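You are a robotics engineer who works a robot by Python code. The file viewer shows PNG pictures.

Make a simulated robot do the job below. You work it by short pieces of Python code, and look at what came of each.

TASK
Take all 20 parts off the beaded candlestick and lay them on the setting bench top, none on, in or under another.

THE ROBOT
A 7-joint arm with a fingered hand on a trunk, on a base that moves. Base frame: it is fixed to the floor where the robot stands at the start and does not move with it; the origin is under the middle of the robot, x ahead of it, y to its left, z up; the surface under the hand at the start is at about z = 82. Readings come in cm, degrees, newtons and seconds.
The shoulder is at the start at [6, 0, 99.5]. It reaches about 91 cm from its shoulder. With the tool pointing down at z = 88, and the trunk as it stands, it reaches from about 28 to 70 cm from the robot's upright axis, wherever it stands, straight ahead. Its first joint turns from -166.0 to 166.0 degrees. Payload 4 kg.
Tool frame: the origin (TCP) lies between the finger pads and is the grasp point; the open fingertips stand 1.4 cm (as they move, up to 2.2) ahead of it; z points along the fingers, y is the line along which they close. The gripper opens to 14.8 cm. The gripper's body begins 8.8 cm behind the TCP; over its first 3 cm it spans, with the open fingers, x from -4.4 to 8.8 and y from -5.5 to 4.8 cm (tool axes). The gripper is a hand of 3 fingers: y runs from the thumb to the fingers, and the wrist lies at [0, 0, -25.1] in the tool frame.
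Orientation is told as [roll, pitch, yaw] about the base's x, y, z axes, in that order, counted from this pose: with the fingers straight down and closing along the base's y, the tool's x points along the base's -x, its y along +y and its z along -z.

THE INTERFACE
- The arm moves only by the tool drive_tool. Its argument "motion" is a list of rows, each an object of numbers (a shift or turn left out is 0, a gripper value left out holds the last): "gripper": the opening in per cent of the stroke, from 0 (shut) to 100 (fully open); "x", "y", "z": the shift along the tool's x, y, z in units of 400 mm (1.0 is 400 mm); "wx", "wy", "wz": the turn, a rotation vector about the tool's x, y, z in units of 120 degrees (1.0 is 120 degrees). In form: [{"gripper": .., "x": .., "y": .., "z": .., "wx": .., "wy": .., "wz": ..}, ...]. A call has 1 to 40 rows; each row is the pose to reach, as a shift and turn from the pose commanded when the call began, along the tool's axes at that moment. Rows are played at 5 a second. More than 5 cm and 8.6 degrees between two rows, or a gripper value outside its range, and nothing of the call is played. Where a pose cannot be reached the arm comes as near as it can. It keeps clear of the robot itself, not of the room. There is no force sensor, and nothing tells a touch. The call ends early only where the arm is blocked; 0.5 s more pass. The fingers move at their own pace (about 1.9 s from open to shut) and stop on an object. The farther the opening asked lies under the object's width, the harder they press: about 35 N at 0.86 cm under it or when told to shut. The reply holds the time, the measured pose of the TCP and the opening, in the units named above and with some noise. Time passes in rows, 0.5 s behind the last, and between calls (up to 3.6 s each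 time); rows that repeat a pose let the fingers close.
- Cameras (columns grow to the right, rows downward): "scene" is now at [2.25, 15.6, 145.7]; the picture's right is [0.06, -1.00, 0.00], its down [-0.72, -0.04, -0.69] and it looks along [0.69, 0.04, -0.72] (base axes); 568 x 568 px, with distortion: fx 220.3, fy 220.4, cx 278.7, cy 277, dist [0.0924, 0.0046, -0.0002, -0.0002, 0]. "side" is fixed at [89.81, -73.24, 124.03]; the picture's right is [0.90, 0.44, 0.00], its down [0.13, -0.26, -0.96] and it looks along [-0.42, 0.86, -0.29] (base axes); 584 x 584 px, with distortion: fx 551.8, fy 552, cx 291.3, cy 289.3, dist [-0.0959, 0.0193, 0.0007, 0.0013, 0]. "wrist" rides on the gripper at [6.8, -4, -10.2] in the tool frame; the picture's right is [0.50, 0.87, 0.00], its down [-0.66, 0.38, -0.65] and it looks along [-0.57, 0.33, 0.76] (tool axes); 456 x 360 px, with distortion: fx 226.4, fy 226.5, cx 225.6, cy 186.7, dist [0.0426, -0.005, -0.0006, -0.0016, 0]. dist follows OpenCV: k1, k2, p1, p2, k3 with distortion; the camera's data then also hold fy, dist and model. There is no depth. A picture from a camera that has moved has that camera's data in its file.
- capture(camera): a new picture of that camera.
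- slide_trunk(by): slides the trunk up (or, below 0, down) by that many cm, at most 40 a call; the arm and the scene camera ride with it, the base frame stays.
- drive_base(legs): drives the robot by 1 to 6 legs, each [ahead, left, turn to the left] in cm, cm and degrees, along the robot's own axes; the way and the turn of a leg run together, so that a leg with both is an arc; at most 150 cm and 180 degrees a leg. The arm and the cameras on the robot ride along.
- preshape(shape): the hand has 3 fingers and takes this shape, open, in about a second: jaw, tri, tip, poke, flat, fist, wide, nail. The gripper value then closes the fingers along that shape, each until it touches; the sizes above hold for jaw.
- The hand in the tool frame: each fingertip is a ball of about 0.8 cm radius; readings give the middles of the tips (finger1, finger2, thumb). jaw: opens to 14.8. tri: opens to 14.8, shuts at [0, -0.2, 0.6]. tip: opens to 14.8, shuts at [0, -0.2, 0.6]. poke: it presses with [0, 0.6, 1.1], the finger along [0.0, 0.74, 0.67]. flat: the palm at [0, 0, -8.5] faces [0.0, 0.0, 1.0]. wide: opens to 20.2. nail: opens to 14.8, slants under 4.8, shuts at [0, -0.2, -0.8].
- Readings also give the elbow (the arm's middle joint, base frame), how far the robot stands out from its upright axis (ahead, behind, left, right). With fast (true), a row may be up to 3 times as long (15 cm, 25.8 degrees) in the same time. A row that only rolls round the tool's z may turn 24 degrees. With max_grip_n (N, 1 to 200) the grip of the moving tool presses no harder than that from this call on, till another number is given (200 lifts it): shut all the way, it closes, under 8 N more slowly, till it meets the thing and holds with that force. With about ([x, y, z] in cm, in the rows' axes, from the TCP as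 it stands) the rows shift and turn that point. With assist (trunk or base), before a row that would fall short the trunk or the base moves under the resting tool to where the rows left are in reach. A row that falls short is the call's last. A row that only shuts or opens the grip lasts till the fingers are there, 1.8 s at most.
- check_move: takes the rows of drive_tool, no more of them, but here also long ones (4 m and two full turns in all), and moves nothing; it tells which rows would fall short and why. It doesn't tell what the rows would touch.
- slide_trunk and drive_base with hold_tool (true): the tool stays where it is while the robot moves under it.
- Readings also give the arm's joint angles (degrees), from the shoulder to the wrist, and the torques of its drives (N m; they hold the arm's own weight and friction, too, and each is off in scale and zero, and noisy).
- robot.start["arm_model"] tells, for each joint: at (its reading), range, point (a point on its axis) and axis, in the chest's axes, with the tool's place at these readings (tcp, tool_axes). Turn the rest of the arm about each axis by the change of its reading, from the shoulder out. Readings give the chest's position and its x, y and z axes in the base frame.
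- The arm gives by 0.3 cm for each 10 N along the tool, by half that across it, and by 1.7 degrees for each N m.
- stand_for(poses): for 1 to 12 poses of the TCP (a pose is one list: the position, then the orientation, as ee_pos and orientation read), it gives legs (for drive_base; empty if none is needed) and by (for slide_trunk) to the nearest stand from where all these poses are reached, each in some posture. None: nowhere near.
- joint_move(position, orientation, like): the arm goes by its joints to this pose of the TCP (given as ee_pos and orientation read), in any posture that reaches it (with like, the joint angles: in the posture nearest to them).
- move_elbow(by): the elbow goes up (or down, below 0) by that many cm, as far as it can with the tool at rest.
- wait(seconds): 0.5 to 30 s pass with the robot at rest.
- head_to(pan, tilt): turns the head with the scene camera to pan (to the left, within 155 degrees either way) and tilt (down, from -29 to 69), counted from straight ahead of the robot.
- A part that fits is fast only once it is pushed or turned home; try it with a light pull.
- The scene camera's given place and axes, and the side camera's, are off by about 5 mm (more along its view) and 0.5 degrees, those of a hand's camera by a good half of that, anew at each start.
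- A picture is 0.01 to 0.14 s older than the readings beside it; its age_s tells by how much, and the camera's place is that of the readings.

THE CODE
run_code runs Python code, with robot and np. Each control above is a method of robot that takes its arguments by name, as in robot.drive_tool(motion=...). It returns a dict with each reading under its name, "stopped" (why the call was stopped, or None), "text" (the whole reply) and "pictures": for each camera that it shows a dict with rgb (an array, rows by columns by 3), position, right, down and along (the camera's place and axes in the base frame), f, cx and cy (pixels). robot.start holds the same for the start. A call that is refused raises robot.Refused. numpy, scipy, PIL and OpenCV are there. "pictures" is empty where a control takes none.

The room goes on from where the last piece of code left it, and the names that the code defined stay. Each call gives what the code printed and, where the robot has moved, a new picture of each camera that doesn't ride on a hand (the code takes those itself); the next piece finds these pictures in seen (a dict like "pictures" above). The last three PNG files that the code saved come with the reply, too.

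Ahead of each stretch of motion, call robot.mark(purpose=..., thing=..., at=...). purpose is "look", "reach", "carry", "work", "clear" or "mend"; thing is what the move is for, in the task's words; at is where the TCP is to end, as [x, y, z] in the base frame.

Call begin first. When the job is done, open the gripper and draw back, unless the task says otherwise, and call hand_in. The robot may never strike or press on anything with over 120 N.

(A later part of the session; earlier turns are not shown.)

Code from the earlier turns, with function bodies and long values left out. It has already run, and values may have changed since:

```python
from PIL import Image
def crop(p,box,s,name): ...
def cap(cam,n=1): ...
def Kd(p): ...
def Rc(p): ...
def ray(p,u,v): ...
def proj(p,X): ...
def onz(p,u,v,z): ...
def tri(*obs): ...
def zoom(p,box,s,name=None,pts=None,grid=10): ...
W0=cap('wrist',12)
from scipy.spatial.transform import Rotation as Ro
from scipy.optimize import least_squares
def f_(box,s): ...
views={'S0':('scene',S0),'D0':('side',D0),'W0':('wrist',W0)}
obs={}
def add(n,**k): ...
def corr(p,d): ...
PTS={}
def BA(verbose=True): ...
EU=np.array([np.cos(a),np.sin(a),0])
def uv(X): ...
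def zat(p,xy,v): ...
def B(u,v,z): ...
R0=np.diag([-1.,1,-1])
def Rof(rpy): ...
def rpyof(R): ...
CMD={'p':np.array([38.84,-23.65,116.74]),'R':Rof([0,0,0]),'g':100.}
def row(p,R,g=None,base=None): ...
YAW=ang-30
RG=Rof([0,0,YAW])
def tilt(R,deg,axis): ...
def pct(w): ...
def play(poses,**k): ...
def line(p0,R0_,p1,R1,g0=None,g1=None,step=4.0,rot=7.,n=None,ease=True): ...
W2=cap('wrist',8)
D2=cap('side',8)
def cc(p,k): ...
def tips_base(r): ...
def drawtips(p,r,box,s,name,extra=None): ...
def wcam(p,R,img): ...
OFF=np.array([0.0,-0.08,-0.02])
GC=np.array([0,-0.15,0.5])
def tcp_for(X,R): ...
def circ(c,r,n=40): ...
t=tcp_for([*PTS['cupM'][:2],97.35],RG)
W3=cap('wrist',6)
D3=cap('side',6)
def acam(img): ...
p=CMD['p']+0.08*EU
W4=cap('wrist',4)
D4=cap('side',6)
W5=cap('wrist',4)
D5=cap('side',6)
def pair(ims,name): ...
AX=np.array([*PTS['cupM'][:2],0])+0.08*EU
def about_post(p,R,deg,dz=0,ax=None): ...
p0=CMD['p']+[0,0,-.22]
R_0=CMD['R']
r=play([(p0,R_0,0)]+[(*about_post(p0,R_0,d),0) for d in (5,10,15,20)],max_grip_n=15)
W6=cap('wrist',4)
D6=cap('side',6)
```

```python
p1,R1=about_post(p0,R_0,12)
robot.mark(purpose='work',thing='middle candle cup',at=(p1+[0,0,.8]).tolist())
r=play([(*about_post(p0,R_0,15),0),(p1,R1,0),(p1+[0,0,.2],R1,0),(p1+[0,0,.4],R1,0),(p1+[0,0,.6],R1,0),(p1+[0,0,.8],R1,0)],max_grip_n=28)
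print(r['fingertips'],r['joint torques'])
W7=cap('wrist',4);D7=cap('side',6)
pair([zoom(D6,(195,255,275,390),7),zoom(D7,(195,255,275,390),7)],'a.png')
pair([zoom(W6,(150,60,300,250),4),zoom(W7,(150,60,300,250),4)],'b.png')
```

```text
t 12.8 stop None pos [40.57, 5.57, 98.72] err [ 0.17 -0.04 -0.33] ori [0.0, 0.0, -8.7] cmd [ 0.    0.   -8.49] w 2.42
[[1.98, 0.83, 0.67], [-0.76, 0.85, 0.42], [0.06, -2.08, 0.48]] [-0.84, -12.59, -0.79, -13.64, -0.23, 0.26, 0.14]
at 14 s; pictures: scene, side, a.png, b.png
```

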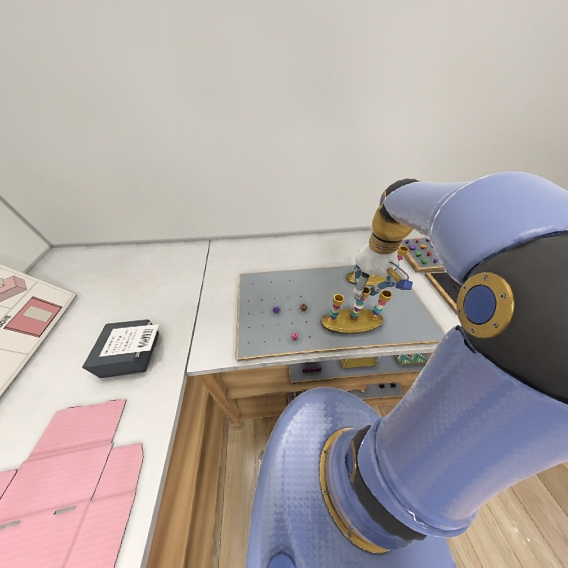

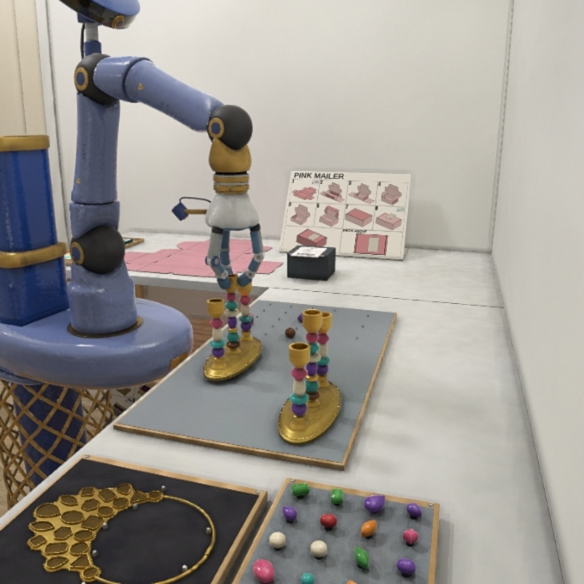

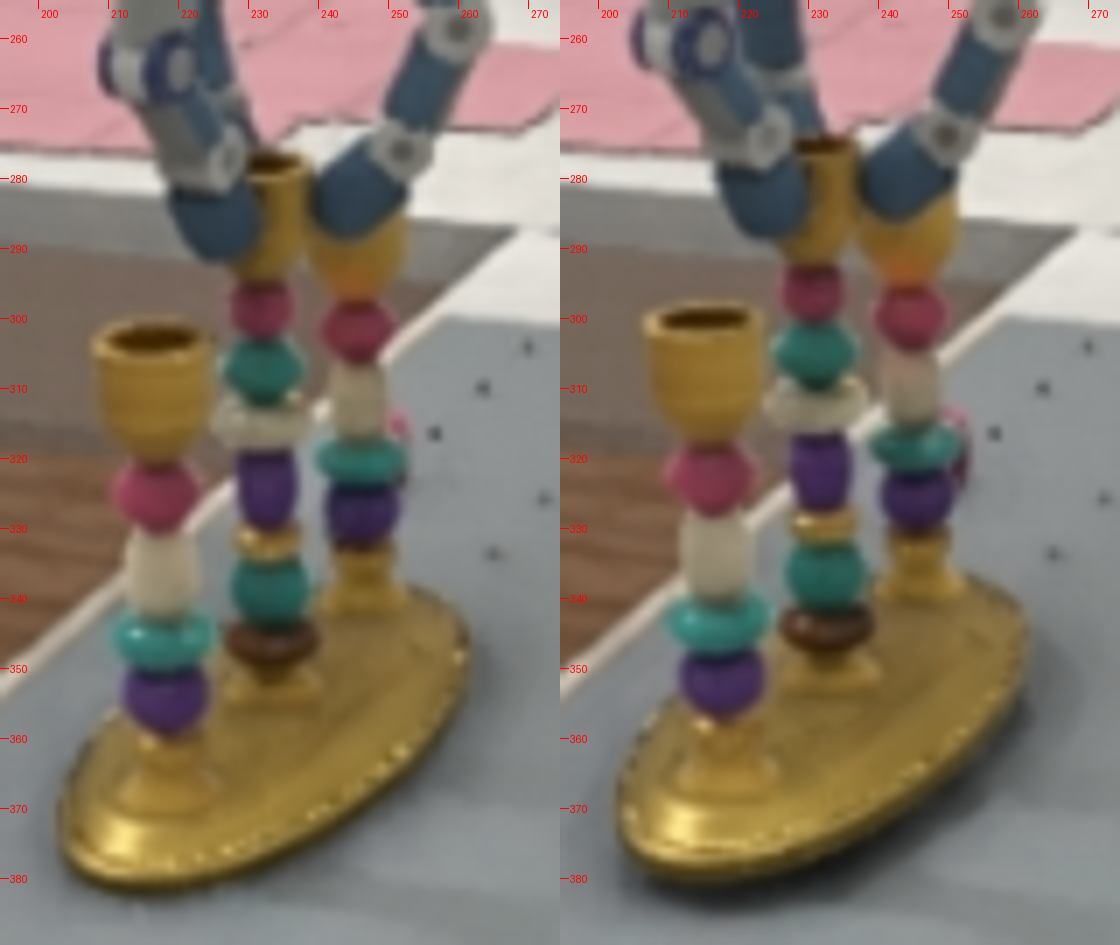

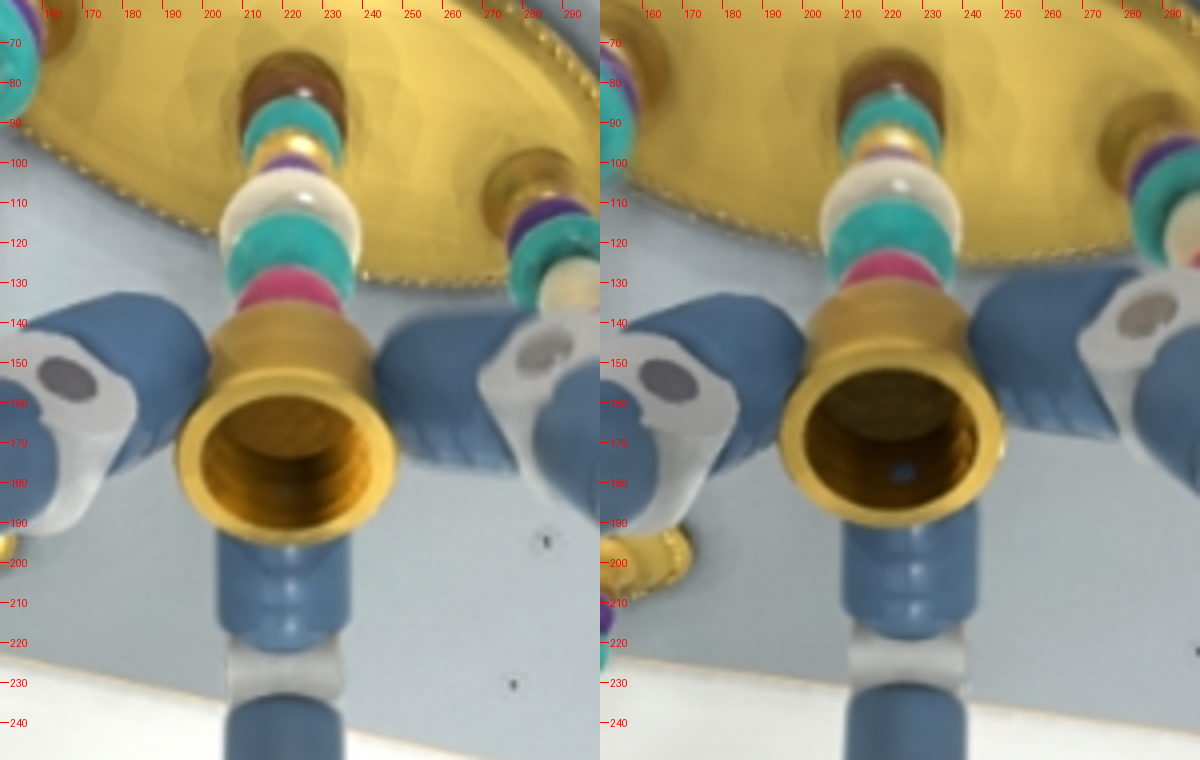

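```python
robot.mark(purpose='work',thing='middle candle cup',at=(p1+[0,0,.05]).tolist())
rows=[(p1+[0,0,z],R1,0) for z in (.6,.4,.2,.05)]
rows+=[(*about_post(p0,R_0,d,.05),0) for d in (17,24,31,38,45,52)]
r=play(rows,max_grip_n=20)
print(r['fingertips'],r['joint torques'])
W8=cap('wrist',4);D8=cap('side',6)
pair([zoom(D6,(195,255,275,390),7),zoom(D8,(195,255,275,390),7)],'a.png')
pair([zoom(W6,(150,60,300,250),4),zoom(W8,(150,60,300,250),4)],'b.png')
```

```text
t 17.0 stop None pos [40.26, 5.41, 98.13] err [-0.04 -0.18 -0.17] ori [-0.3, -0.1, 31.4] cmd [ 0.    0.   31.51] w 2.57
[[1.46, 1.07, 0.55], [-1.41, 0.45, 0.5], [-0.02, -2.21, 0.51]] [-2.27, -10.29, 0.38, -10.47, 0.58, 0.13, -0.06]
at 17 s; pictures: scene, side, a.png, b.png
```

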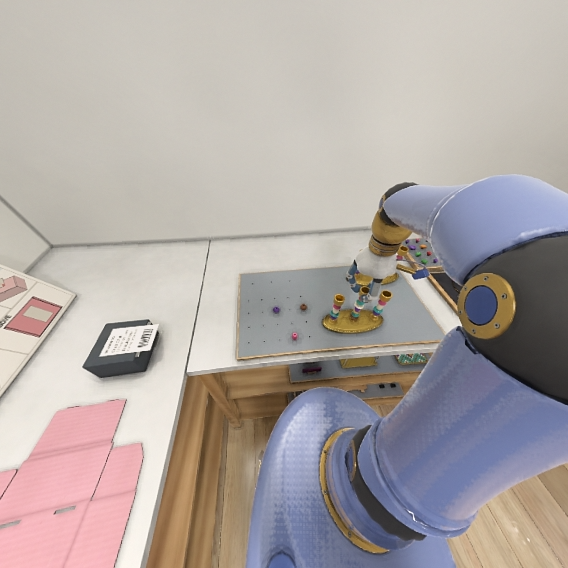

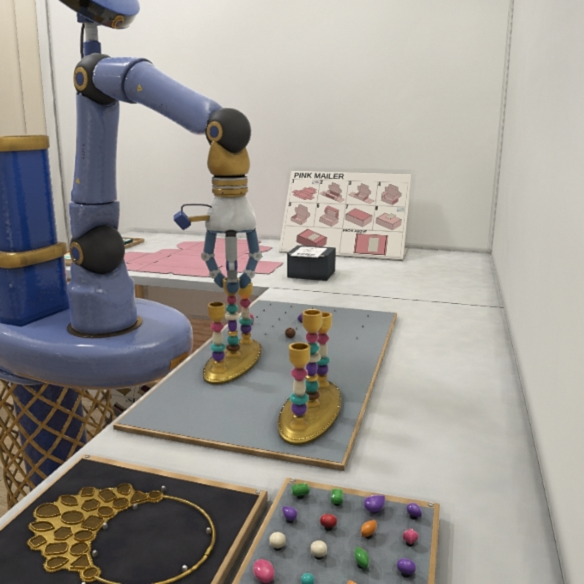

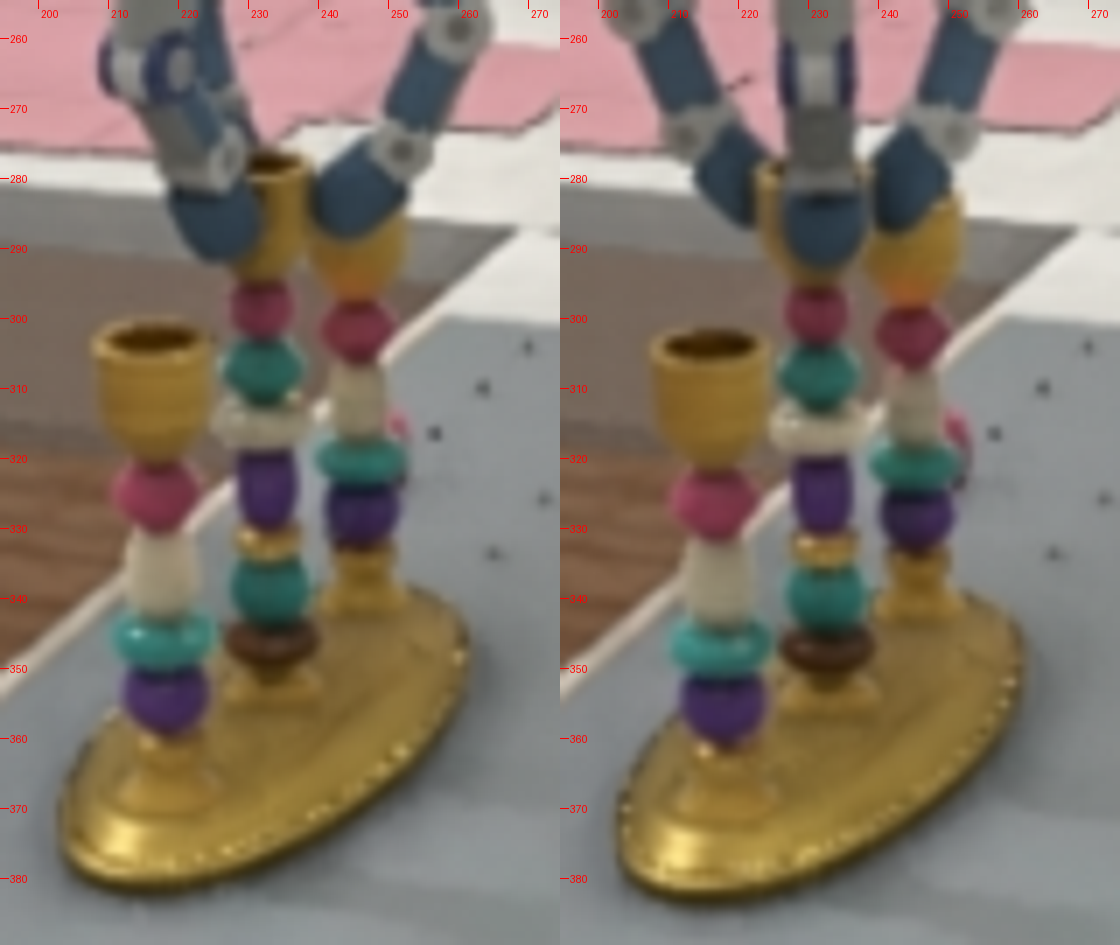

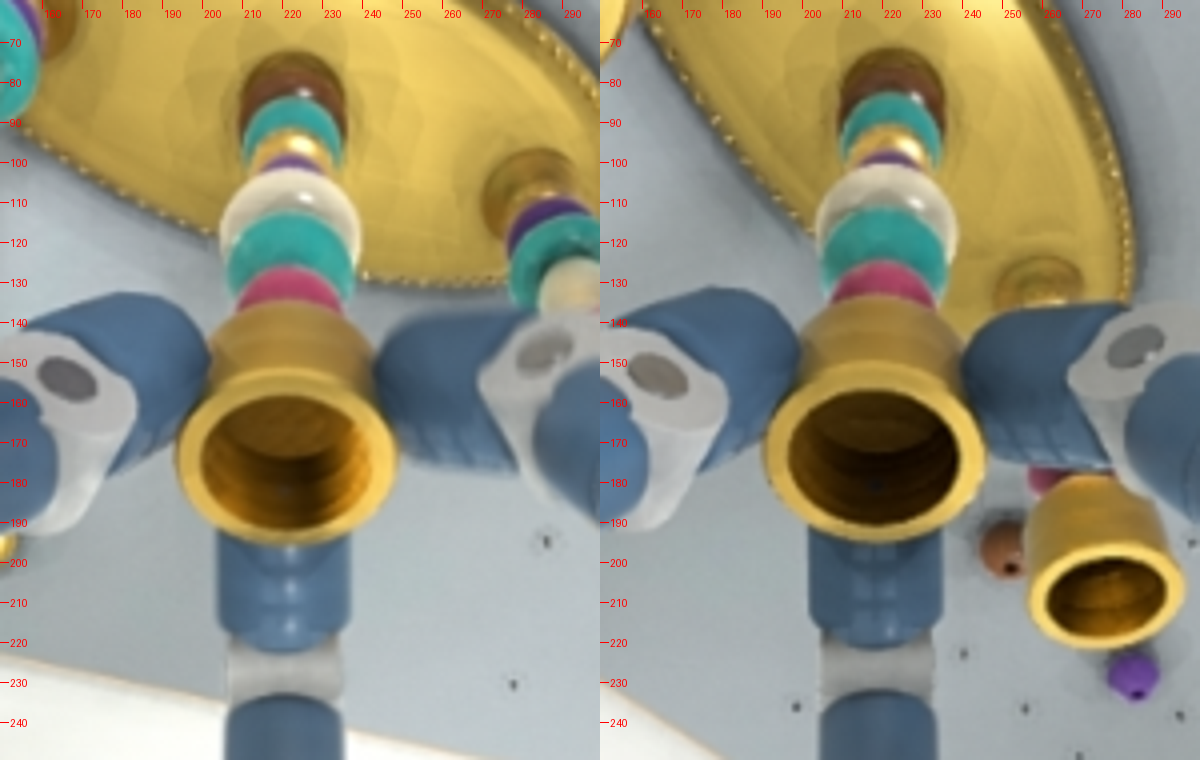

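```python
robot.mark(purpose='reach',thing='middle candle cup',at=[40.3,5.2,97.9])
CMD['yaw']=YAW+52
def Ry(y): return Rof([0,0,y])
pa=np.array([40.25,5.3,98.25])
rows=[(CMD['p'],CMD['R'],4.8)]
for i,y in enumerate(np.linspace(CMD['yaw'],CMD['yaw']-150,8)[1:]):
    rows.append((CMD['p']+(pa-CMD['p'])*min(1,(i+1)/7),Ry(y),4.8))
try:
    r=play(rows);CMD['yaw']-=150
except robot.Refused as e: print('refused',e)
print(r['text'])
W9=cap('wrist',6);D9=cap('side',8);S9=cap('scene',8)
zoom(W9,(0,0,456,360),2.6,'a.png',pts=proj(cc(W9,'wrist'),list(PTS.values())),grid=20)
```

```text
t 20.2 stop None pos [40.48, 5.24, 98.11] err [ 0.23 -0.06 -0.14] ori [0.1, 0.1, -118.5] cmd [   0.      0.   -118.49] w 4.99
time_s: 20.2
ee_pos: [40.48, 5.24, 98.11]
orientation: [0.1, 0.1, -118.5]
gripper_width: 4.99
shape: jaw
fingertips: [[2.74, 1.6, 0.54], [-2.72, 1.55, 0.64], [0.0, -3.25, 0.62]]
joint angles: [6.7, 2.6, -0.6, 111.1, -0.1, 66.1, 21.3]
joint torques: [-0.39, -8.5, -1.06, -7.79, 0.04, 0.29, 0.06]
elbow: [9.33, 9.02, 133.15]
joints allow a turn about the tool's z of: [150.0, -190.0]
trunk travel left (down, up): [-43.0, 16.0]
robot x, y, heading: [-1.49, 9.56, -0.0]
stands out: [48.5, 30.5, 33.3, 30.2]
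chest position: [-1.69, 9.92, 99.46]
chest axes: [[1.0, -0.0009, 0.0], [0.0009, 1.0, 0.0], [0.0, 0.0, 1.0]]
head pan, tilt: [3.5, 46.5]
at 20 s; pictures: scene, side, a.png
```

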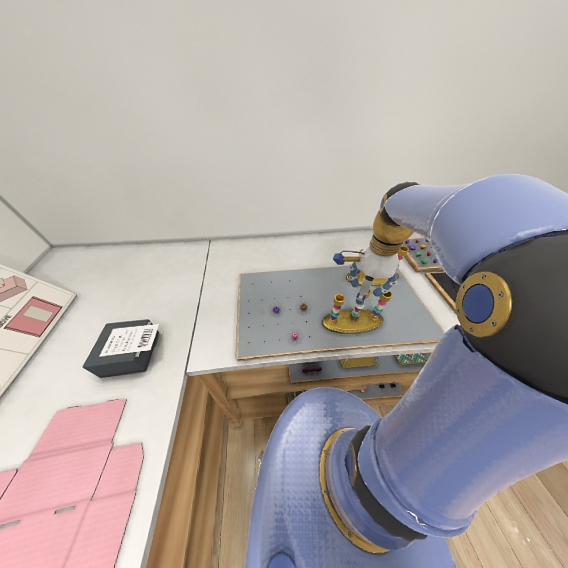

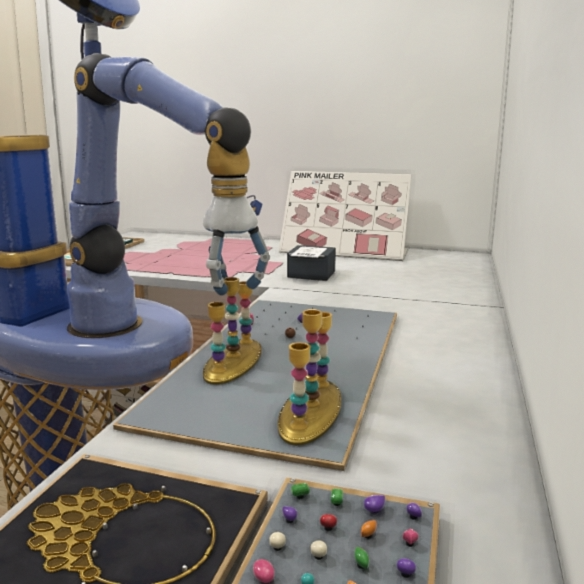

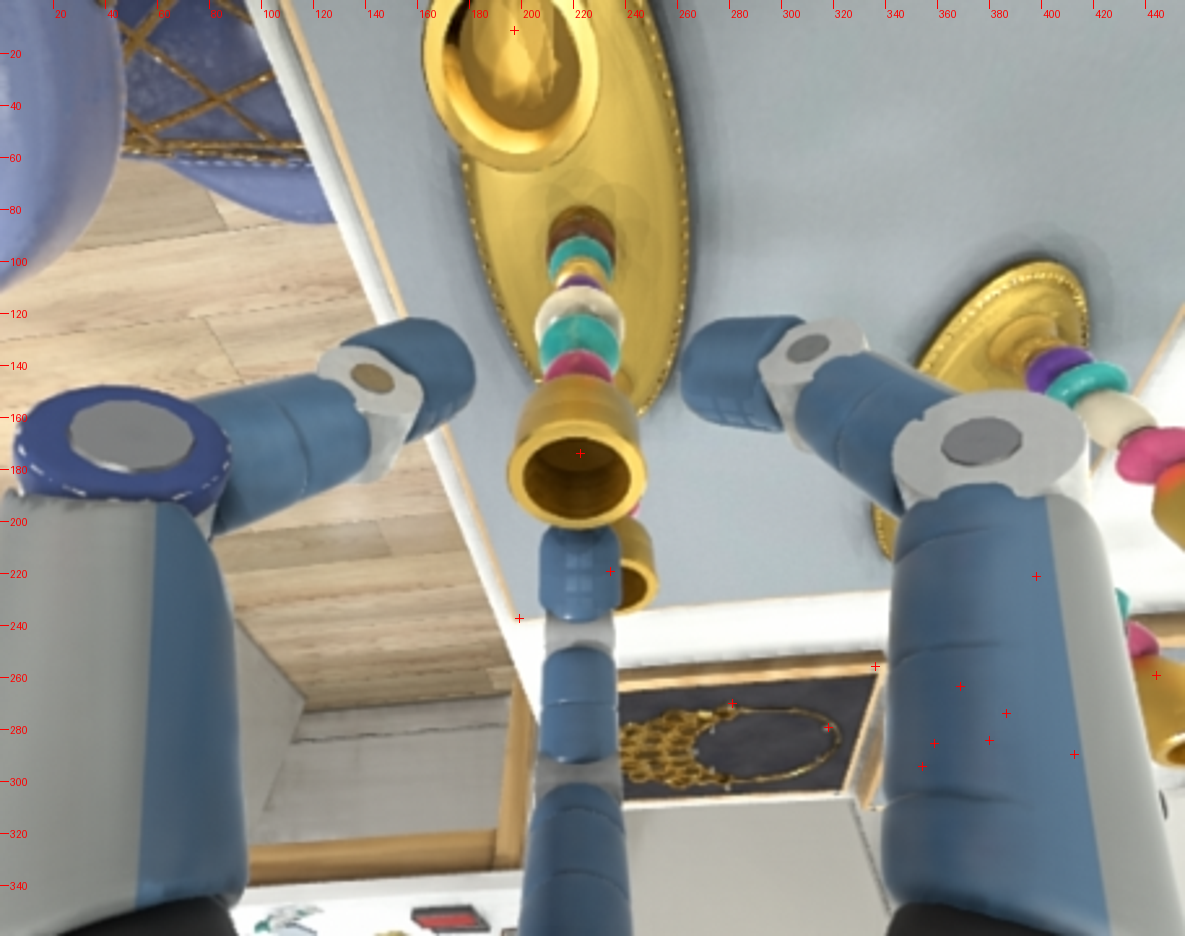

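```python
from scipy.ndimage import map_coordinates, gaussian_filter
def fitrim(p,X0,rad=1.075,free_z=False,free_r=False,srch=(7,3,1.5),show=None):
    g=gaussian_filter(p['rgb'].astype(float)@[.4,.5,.1],.6); X=np.array(X0,float);th=np.linspace(0,2*np.pi,72,endpoint=False)
    U=np.c_[np.cos(th),np.sin(th),0*th]
    for s in srch:
        q=proj(p,X+rad*U);q2=proj(p,X+rad*1.05*U);tg=np.roll(q,-1,0)-np.roll(q,1,0);n=np.c_[tg[:,1],-tg[:,0]];n/=np.linalg.norm(n,axis=1)[:,None]
        n*=np.sign(((q2-q)*n).sum(1))[:,None]
        ts=np.arange(-s,s+.01,.1);S=q[:,None]+ts[None,:,None]*n[:,None]
        prof=np.log(map_coordinates(g,[S[...,1],S[...,0]],order=3,mode='nearest').clip(1)+60);gr=np.gradient(prof,axis=1)
        E=q+ts[gr.argmax(1)][:,None]*n; wt=gr.max(1)/gr.max()
        def res(x):
            Y=np.array([x[0],x[1],x[2] if free_z else X[2]]);return ((proj(p,Y+(x[3] if free_r else rad)*U)-E)*n).sum(1)*np.sqrt(wt.clip(0))
        so=least_squares(res,[*X,rad],loss='cauchy',f_scale=.4);X=np.array([so.x[0],so.x[1],so.x[2] if free_z else X[2]])
        if free_r: rad=so.x[3]
    return X,round(rad,3),round(float(np.median(abs(so.fun))),2)
def toolcam(img): return wcam(np.zeros(3),R0,img)   # tool at origin, yaw 0
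def rim_tool(img,u,v,z,**k):
    p=toolcam(img);return fitrim(p,onz(p,u,v,z),**k)
for nm,img,u,v,z in [('W2',W2,228.4,130,98.45-103.47),('W3',W3,221.5,181.5,98.45-97.83),('W9',W9,221.5,183,98.45-98.2),('W8',W8,218,173,.25),('W4',W4,221,179,.6)]:
    print(nm,rim_tool(img,u,v,z,free_r=True),rim_tool(img,u,v,z,free_z=True))
```

```text
W2 (array([-0.12,  0.21, -5.02]), np.float64(1.083), 0.07) (array([-0.17,  0.18, -4.91]), 1.075, 0.07)
W3 (array([ 0.17, -0.1 ,  0.62]), np.float64(1.116), 0.07) (array([-0.08, -0.23,  0.95]), 1.075, 0.07)
W9 (array([0.51, 0.07, 0.25]), np.float64(1.098), 0.09) (array([ 0.36, -0.01,  0.45]), 1.075, 0.09)
W8 (array([ 0.04, -0.4 ,  0.25]), np.float64(1.098), 0.07) (array([-0.09, -0.47,  0.44]), 1.075, 0.07)
W4 (array([ 0.04, -0.19,  0.6 ]), np.float64(1.11), 0.08) (array([-0.16, -0.3 ,  0.88]), 1.075, 0.08)
at 20 s; pictures: none, as the robot has not moved
```

```python
W9pose=(CMD['p'].copy(),CMD['R'].copy())
pa=np.array([40.28,5.0,98.0])
rows=[]
for i,y in enumerate(np.linspace(CMD['yaw'],CMD['yaw']-144,8)[1:]):
    rows.append((CMD['p']+(pa-CMD['p'])*min(1,(i+1)/7),Ry(y),4.8-.1*i))
r=play(rows);CMD['yaw']-=144
print(r['text'])
W10=cap('wrist',6);D10=cap('side',8);S10=cap('scene',8);W10pose=(CMD['p'].copy(),CMD['R'].copy())
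zoom(W10,(0,0,456,360),2.6,'a.png',pts=proj(cc(W10,'wrist'),list(PTS.values())),grid=20)
pair([zoom(D2,(195,265,275,390),7),zoom(D10,(195,265,275,390),7)],'b.png')
print(rim_tool(W10,221,182,.5,free_r=True),rim_tool(W10,221,182,.5,free_z=True))
```

```text
t 22.0 stop None pos [40.34, 4.96, 97.97] err [ 0.06 -0.04 -0.03] ori [0.0, -0.2, 97.3] cmd [ 0.    0.   97.51] w 4.23
time_s: 22.0
ee_pos: [40.34, 4.96, 97.97]
orientation: [0.0, -0.2, 97.3]
gripper_width: 4.23
shape: jaw
fingertips: [[2.46, 1.35, 0.56], [-2.48, 1.41, 0.56], [-0.01, -2.95, 0.62]]
joint angles: [2.8, 2.8, -5.2, 111.2, 0.4, 65.9, 164.5]
joint torques: [-0.2, -7.93, -1.02, -8.35, -0.16, 0.3, 0.07]
elbow: [9.62, 9.46, 132.93]
joints allow a turn about the tool's z of: [0.0, -330.0]
trunk travel left (down, up): [-43.0, 16.0]
robot x, y, heading: [-1.49, 9.56, -0.0]
stands out: [49.1, 30.5, 33.3, 30.2]
chest position: [-1.68, 9.93, 99.46]
chest axes: [[1.0, -0.0009, -0.0001], [0.0009, 1.0, -0.0001], [0.0001, 0.0001, 1.0]]
head pan, tilt: [3.5, 46.5]
(array([ 0.18, -0.05,  0.5 ]), np.float64(1.071), 0.09) (array([ 0.2 , -0.04,  0.47]), 1.075, 0.09)
at 22 s; pictures: scene, side, a.png, b.png
```

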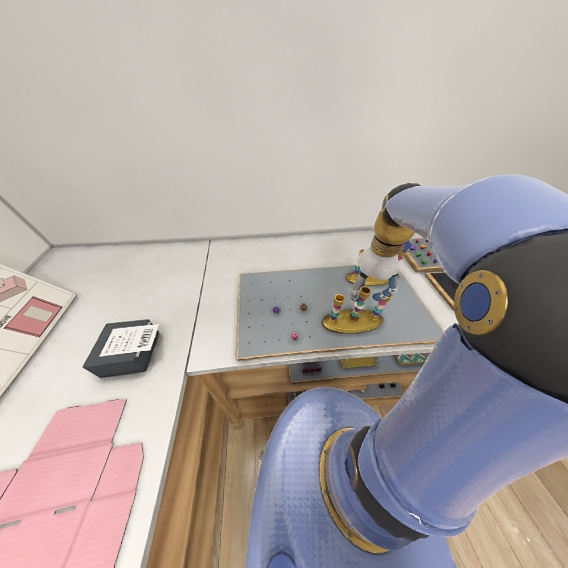

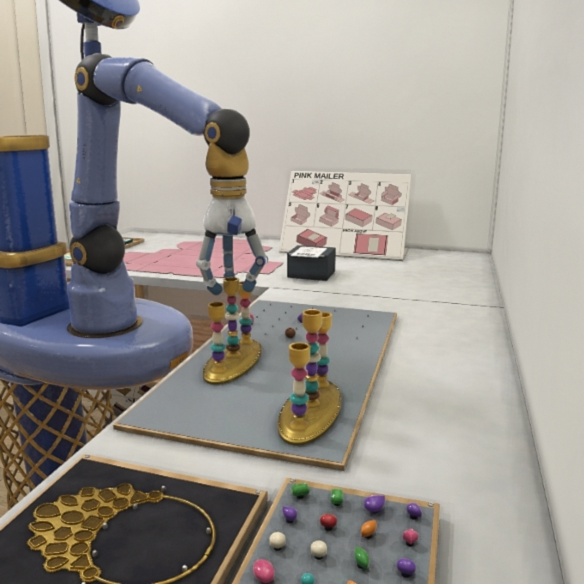

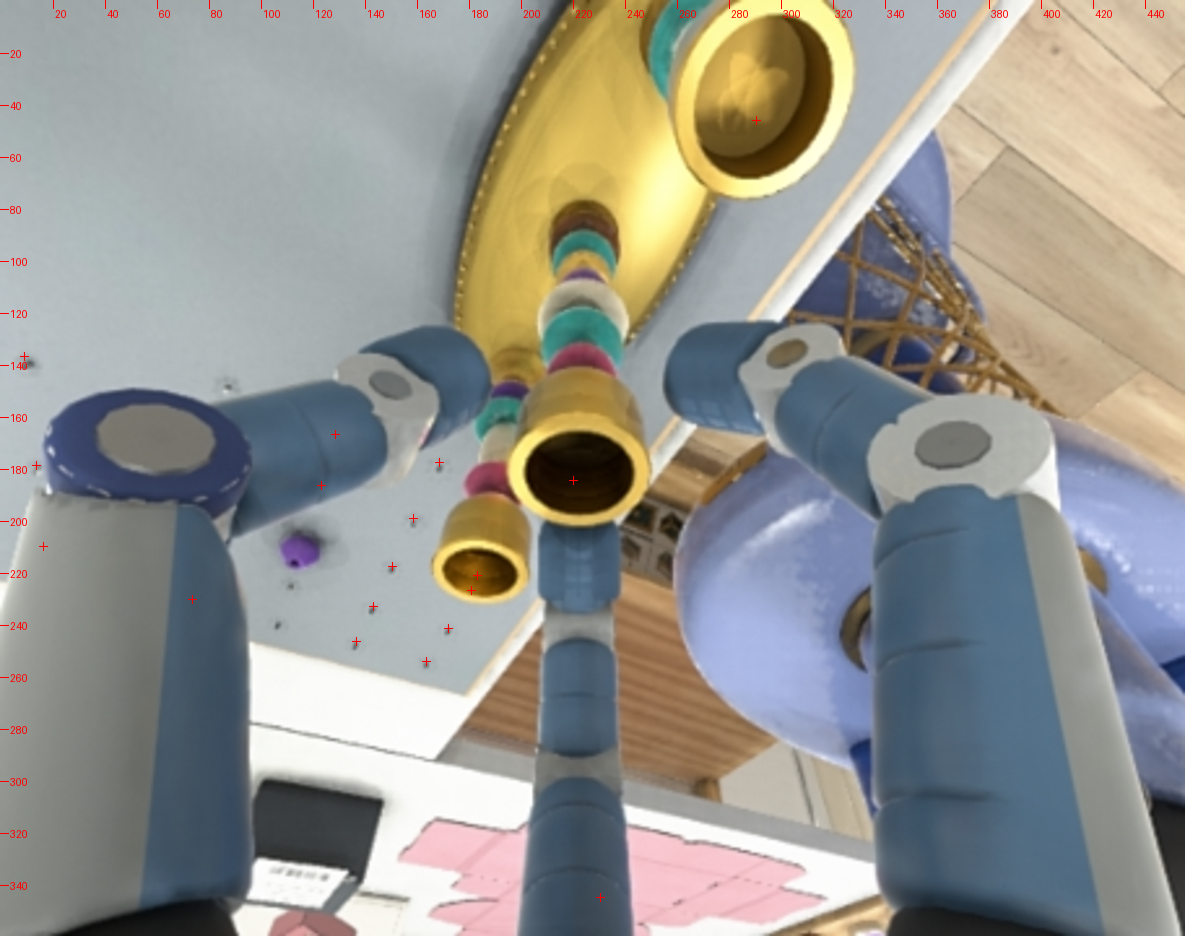

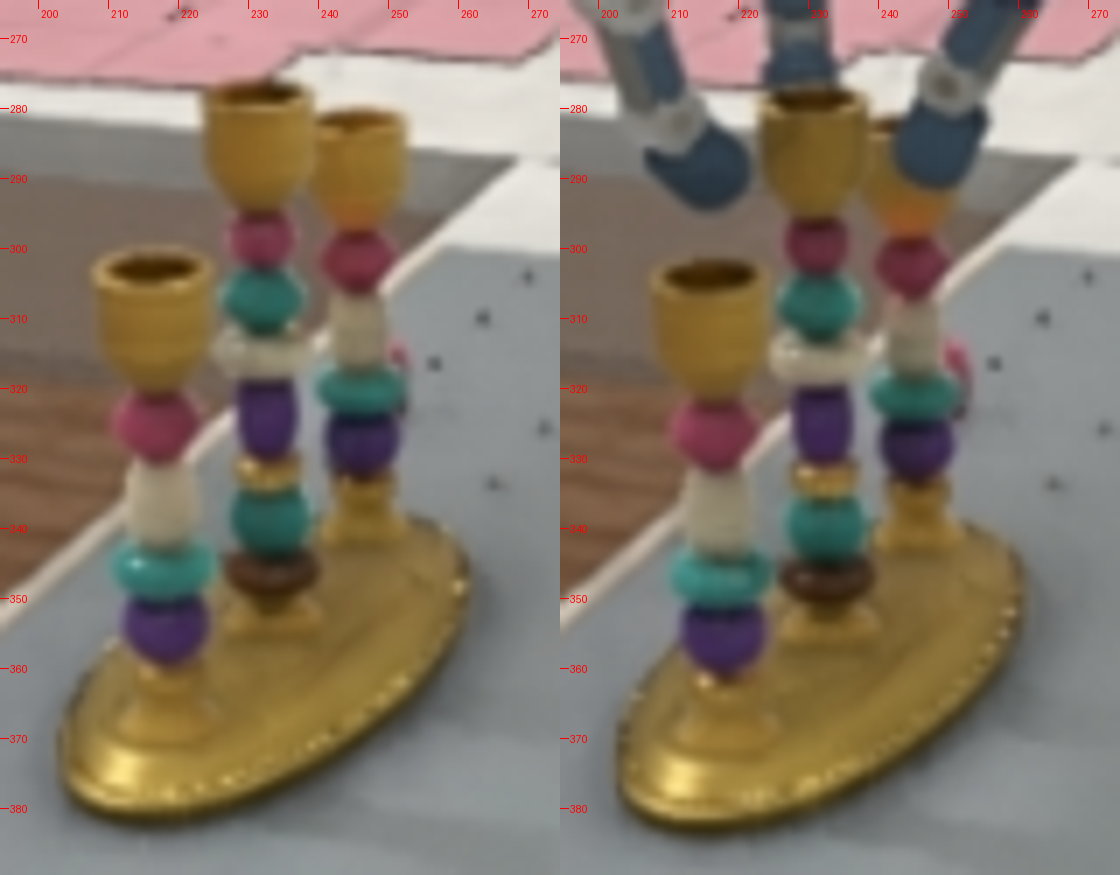

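```python
def rimpx(img,u,v,z,k='wrist'):
    p=cc(img,k);X,rad,e=fitrim(p,onz(p,u,v,z),free_r=True);print(X,rad,e);return tuple(proj(p,X)[0])
def darkspot(img,u,v,R=3):
    g=gaussian_filter(img['rgb'].astype(float).mean(2),.7);u0,v0=int(round(u)),int(round(v))
    w=g[v0-R:v0+R+1,u0-R:u0+R+1];j,i=np.unravel_index(w.argmin(),w.shape);u0+=i-R;v0+=j-R
    w=g[v0-2:v0+3,u0-2:u0+3];w=(np.median(g[v0-4:v0+5,u0-4:u0+5])-w).clip(0)**2;yy,xx=np.mgrid[-2:3,-2:3]
    return (u0+(w*xx).sum()/w.sum(),v0+(w*yy).sum()/w.sum())
views['W3']=('wrist',W3);views['W9']=('wrist',W9);views['W10']=('wrist',W10);views['D10']=('side',D10)
add('cupM',W3=rimpx(W3,221.5,181.5,98.45),W2=rimpx(W2,228.4,130,98.45))
add('cupM2',W9=rimpx(W9,221.5,183,98.45),W10=rimpx(W10,221,182,98.45),D10=(230.9,278.8))
add('cupL2',W10=rimpx(W10,184,219,95.96),W9=rimpx(W9,195,20,95.96))
add('cupR2',W10=rimpx(W10,293,35,95.96),D10=(216.0,303.9))
p=cc(W10,'wrist')
for n in ['p14','p13','p12','p11','p10','p00','p01','q2']:
    q=proj(p,PTS[n])[0];s=darkspot(W10,q[0],q[1]+1);print(n,q,s);add(n,W10=s)
zoom(W9,(180,200,350,300),6,'a.png',pts=proj(cc(W9,'wrist'),[PTS[n] for n in ['matNR','pin1','pin2','scr']]))
zoom(W3,(60,170,456,300),3,'b.png',pts=proj(cc(W3,'wrist'),list(PTS.values())))
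C=BA(False)
for n in ['cupM','cupM2','cupL2','cupR2','p14','p10','q2']: print(n,PTS[n],{v:np.round(proj(C[v],PTS[n])[0]-q,1).tolist() for v,q in obs[n].items()})
for k,(p,R) in dict(W9=W9pose,W10=W10pose).items(): print(k,C[k]['position']-wcam(p,R,W0)['position'])
```

```text
[40.43  5.48 98.45] 1.11 0.07
[40.32  5.4  98.45] 1.082 0.07
[40.25  4.64 98.45] 1.121 0.09
[40.27  5.19 98.45] 1.082 0.08
[39.12 11.76 95.96] 1.073 0.08
[39.22 11.6  95.96] 1.064 0.15
[41.44 -1.37 95.96] 1.105 0.06
p14 [168.65 177.56] (np.float64(168.68014361958856), np.float64(179.65274881512033))
p13 [158.68 198.98] (np.float64(158.73769843888326), np.float64(200.7820330388537))
p12 [150.33 217.22] (np.float64(150.19644106560722), np.float64(218.60839434902596))
p11 [143.04 232.59] (np.float64(142.7653101445681), np.float64(234.27174969978327))
p10 [136.52 246.38] (np.float64(136.19051249933665), np.float64(247.98590342377457))
p00 [163.72 253.88] (np.float64(163.5234107133166), np.float64(255.26829984000634))
p01 [171.94 241.09] (np.float64(171.82666408015345), np.float64(242.45400368531833))
q2 [  8.92 136.73] (np.float64(10.648450970007806), np.float64(139.51591100690135))
{'scene': array([-0.06,  0.8 ,  0.26, -0.39, -0.35,  0.08]), 'side': array([ 0.07, -0.03,  0.4 ,  0.34,  0.06, -0.11]), 'wrist': array([ 0.15, -0.24,  0.71, -0.16, -0.04, -0.06])} 38.57797348614095
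cupM [40.16  5.47 98.46] {'S0': [-0.1, -0.2], 'D0': [-0.2, -0.1], 'W2': [0.2, -0.1], 'W1': [-0.3, 0.7], 'W3': [-0.1, -0.1]}
cupM2 [40.33  4.94 98.5 ] {'W9': [0.6, -0.3], 'W10': [0.5, 0.1], 'D10': [-0.2, -0.4]}
cupL2 [39.24 11.77 95.8 ] {'W10': [-1.8, -0.3], 'W9': [-0.5, 0.1]}
cupR2 [41.5  -1.57 95.95] {'W10': [0.0, 0.0], 'D10': [0.0, 0.0]}
p14 [39.03 19.56 83.06] {'S0': [0.0, 0.0], 'D0': [0.5, -0.2], 'W2': [-0.1, -0.3], 'W1': [0.0, 0.2], 'W10': [0.0, 0.0]}
p10 [35.97 37.73 83.11] {'S0': [-0.0, -0.0], 'D0': [0.2, -0.1], 'W10': [0.2, -0.1]}
q2 [56.56 25.34 83.11] {'S0': [0.1, 0.1], 'D0': [-0.1, 0.1], 'W2': [0.0, -0.3], 'W1': [0.1, -0.0], 'W10': [-0.2, 0.1]}
W9 [0.13 0.02 0.07]
W10 [-0.01 -0.1   0.04]
at 22 s; pictures: a.png, b.png
```

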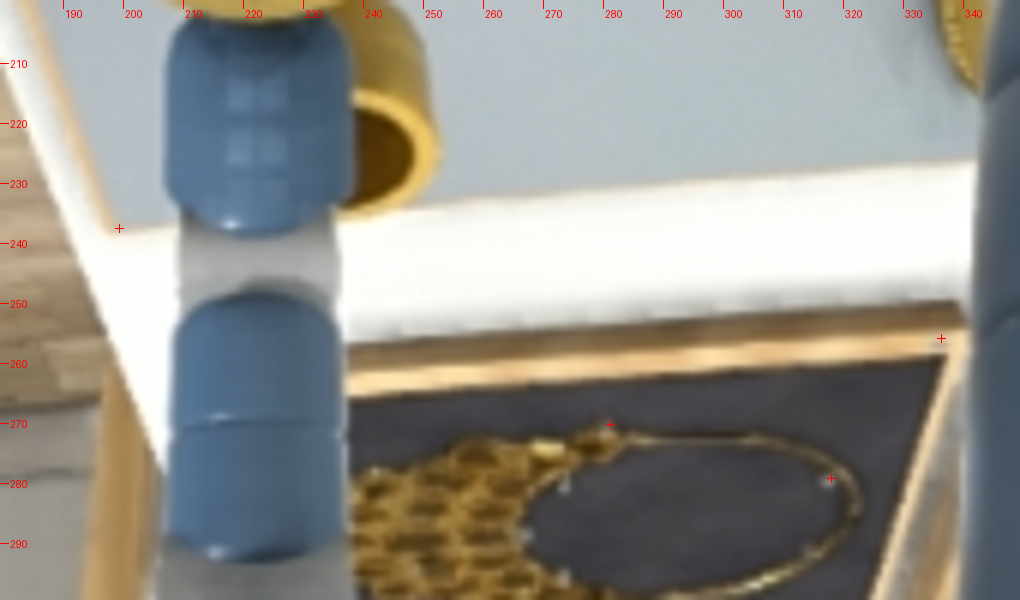

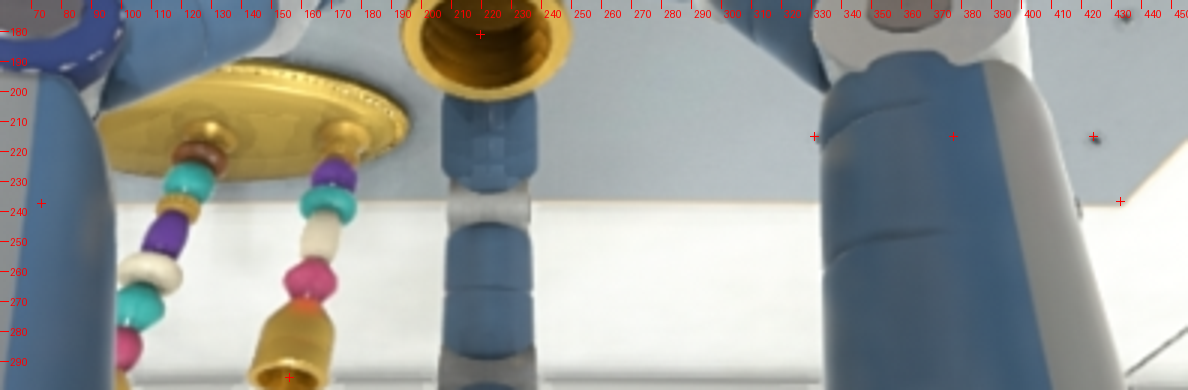

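```python
print(rim_tool(W10,221,182,.5,free_r=True))
def twist(y0,deg,p_from,p_to,g=0,ramp=True):
    n=int(np.ceil(abs(deg)/22.5))+(1 if ramp else 0)
    w=np.ones(n); 
    if ramp: w[0]=w[-1]=.5
    s=np.cumsum(w)/w.sum()
    return [(np.array(p_from)+(np.array(p_to)-p_from)*k,Ry(y0+deg*k),g) for k in s]
pa=np.array([40.30,5.01,97.95])
robot.mark(purpose='work',thing='middle candle cup',at=[40.3,4.95,98.1])
R_=CMD['R']
r=play([(pa,R_,3.3),(pa,R_,0),(pa,R_,0)]+twist(CMD['yaw'],326,pa,pa+[0,0,.2]),max_grip_n=10);CMD['yaw']+=326
print(r['fingertips'],r['joint torques'],r['joint angles'])
W11=cap('wrist',4);D11=cap('side',8)
pair([zoom(D10,(195,255,275,390),7),zoom(D11,(195,255,275,390),7)],'a.png')
pair([zoom(W10,(150,60,300,250),4),zoom(W11,(150,60,300,250),4)],'b.png')
print(rim_tool(W11,221,182,.5,free_r=True))
```

```text
(array([-0.03, -0.09,  0.5 ]), np.float64(1.068), 0.08)
t 26.8 stop None pos [40.24, 5.1, 98.17] err [-0.06  0.09  0.02] ori [0.1, -0.3, 63.7] cmd [ 0.    0.   63.51] w 2.93
[[1.69, 0.88, 0.52], [-1.39, 0.99, 0.38], [-0.02, -2.1, 0.46]] [1.29, -8.43, -2.62, -9.92, -1.54, -0.03, 0.07] [10.8, 2.7, 3.2, 111.1, 0.1, 66.2, -161.3]
(array([-0.17, -0.24,  0.5 ]), np.float64(1.069), 0.08)
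at 27 s; pictures: scene, side, a.png, b.png
```

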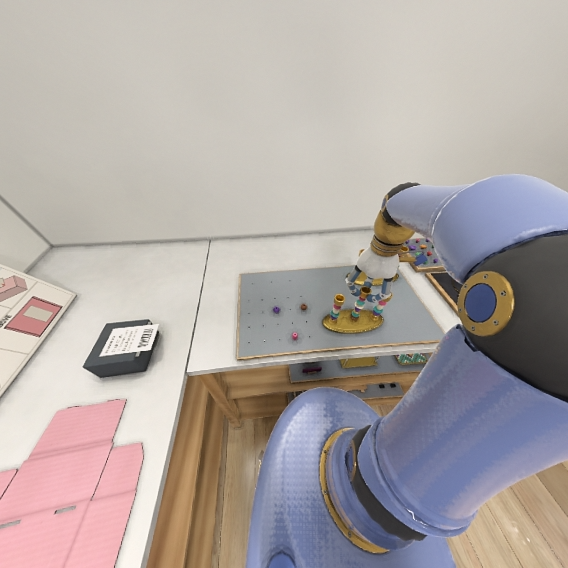

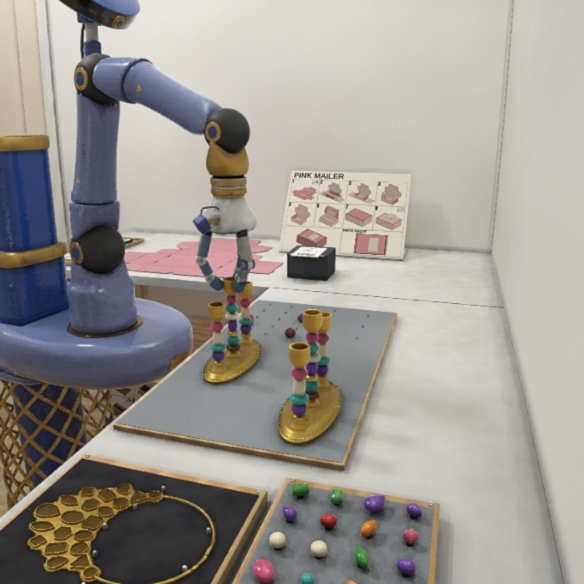

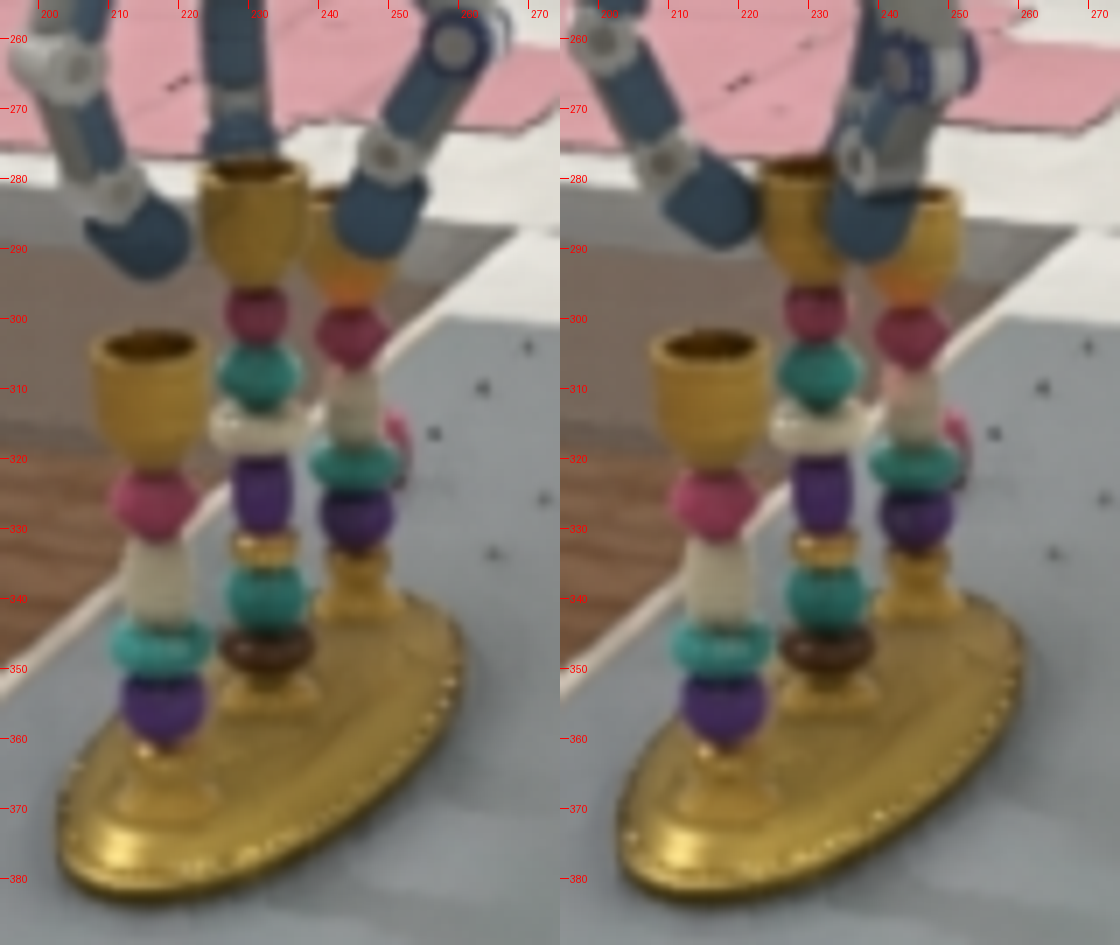

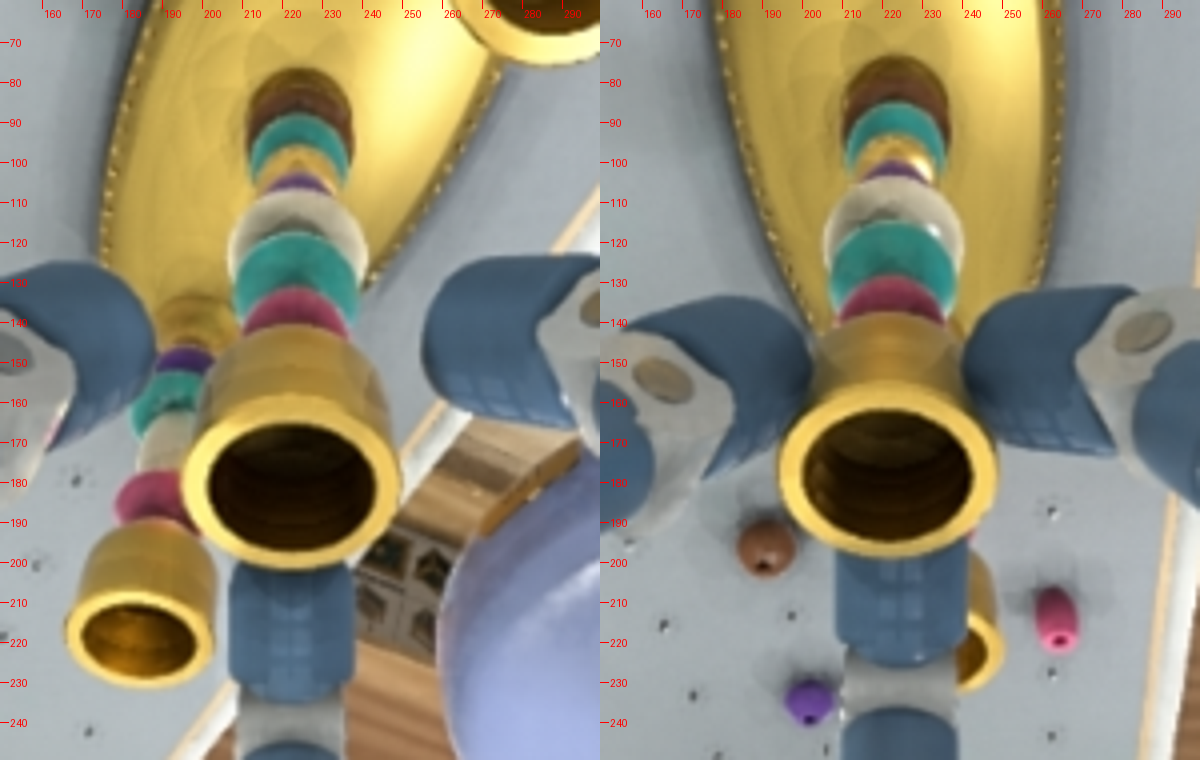

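```python
def shift(A,B,box,mask=None):
    a=gaussian_filter(A['rgb'].astype(float),(.5,.5,0));b=gaussian_filter(B['rgb'].astype(float),(.5,.5,0))
    yy,xx=np.mgrid[box[1]:box[3],box[0]:box[2]]
    def res(x): return np.concatenate([(map_coordinates(b[...,c],[yy+x[1],xx+x[0]],order=3,prefilter=False)*x[2]+x[3]-map_coordinates(a[...,c],[yy,xx],order=3,prefilter=False)).ravel() for c in range(3)])
    return least_squares(res,[0,0,1,0],loss='soft_l1',f_scale=5).x[:2]
D11=cap('side',16)
for n,b in dict(rim=(222,274,232,283),bottom=(224,290,232,298),pink=(224,298,237,306),low=(224,320,240,350),Rcup=(206,298,226,322),foot=(200,360,250,385)).items():
    print(n,shift(D10,D11,b),shift(D2,D10,b))
pair([zoom(D2,(215,270,250,315),12),zoom(D10,(215,270,250,315),12),zoom(D11,(215,270,250,315),12)],'a.png')
```

```text
rim [-0.6   0.59] [0.2  0.13]
bottom [-0.26 -0.42] [-1.16  0.87]
pink [-0.22 -0.18] [-0.78  0.88]
low [-0. -0.] [-0.61  0.89]
Rcup [ 0.03 -0.04] [-0.56  1.1 ]
foot [0.07 0.04] [-0.4   1.31]
at 27 s; pictures: a.png
```

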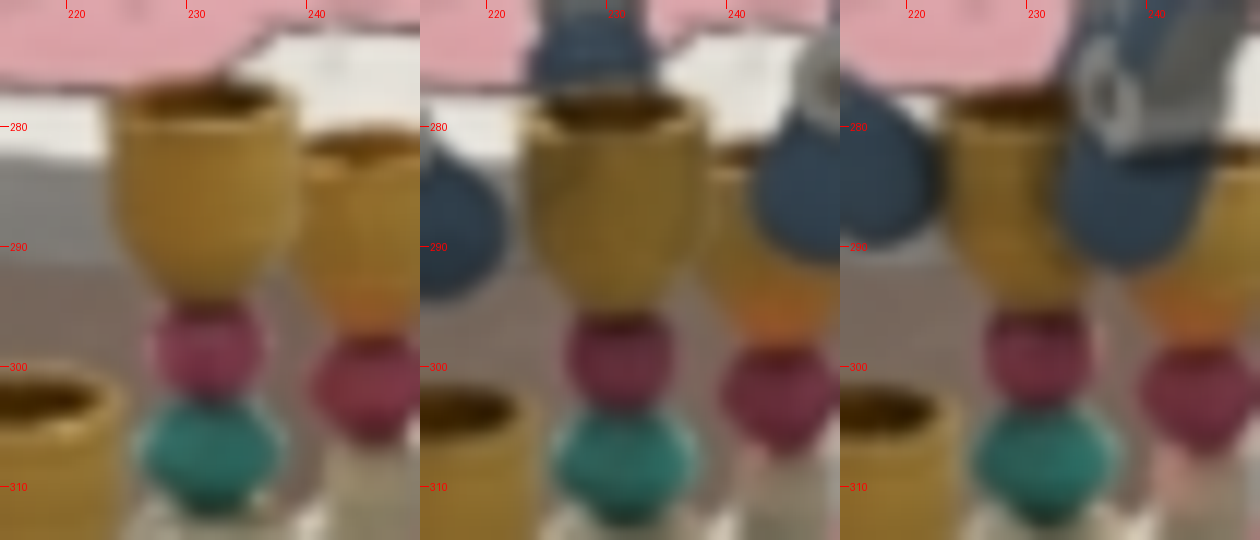

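```python
p=CMD['p'].copy();R_=CMD['R']
robot.mark(purpose='work',thing='middle candle cup',at=(p+[0,0,.4]).tolist())
r=play([(p+[0,0,.13],R_,0),(p+[0,0,.27],R_,0),(p+[0,0,.4],R_,0)],max_grip_n=7)
print(r['fingertips'],r['joint torques'])
W12=cap('wrist',4);D12=cap('side',12)
pair([zoom(D11,(195,255,275,390),7),zoom(D12,(195,255,275,390),7)],'a.png')
pair([zoom(W11,(150,60,300,250),4),zoom(W12,(150,60,300,250),4)],'b.png')
for n,b in dict(bottom=(224,290,232,298),pink=(224,298,237,306),low=(224,320,240,350),foot=(200,360,250,385)).items(): print(n,shift(D11,D12,b))
```

```text
t 28.2 stop None pos [40.29, 5.04, 98.35] err [-0.01  0.03 -0.2 ] ori [0.2, -0.3, 63.7] cmd [ 0.    0.   63.51] w 2.83
[[1.83, 0.86, 0.5], [-1.58, 1.0, 0.52], [-0.02, -2.1, 0.46]] [-0.77, -10.96, -1.11, -11.26, -0.43, -0.05, 0.11]
bottom [0.12 0.04]
pink [ 0.11 -0.06]
low [-0. -0.]
foot [0.04 0.02]
at 29 s; pictures: scene, side, a.png, b.png
```

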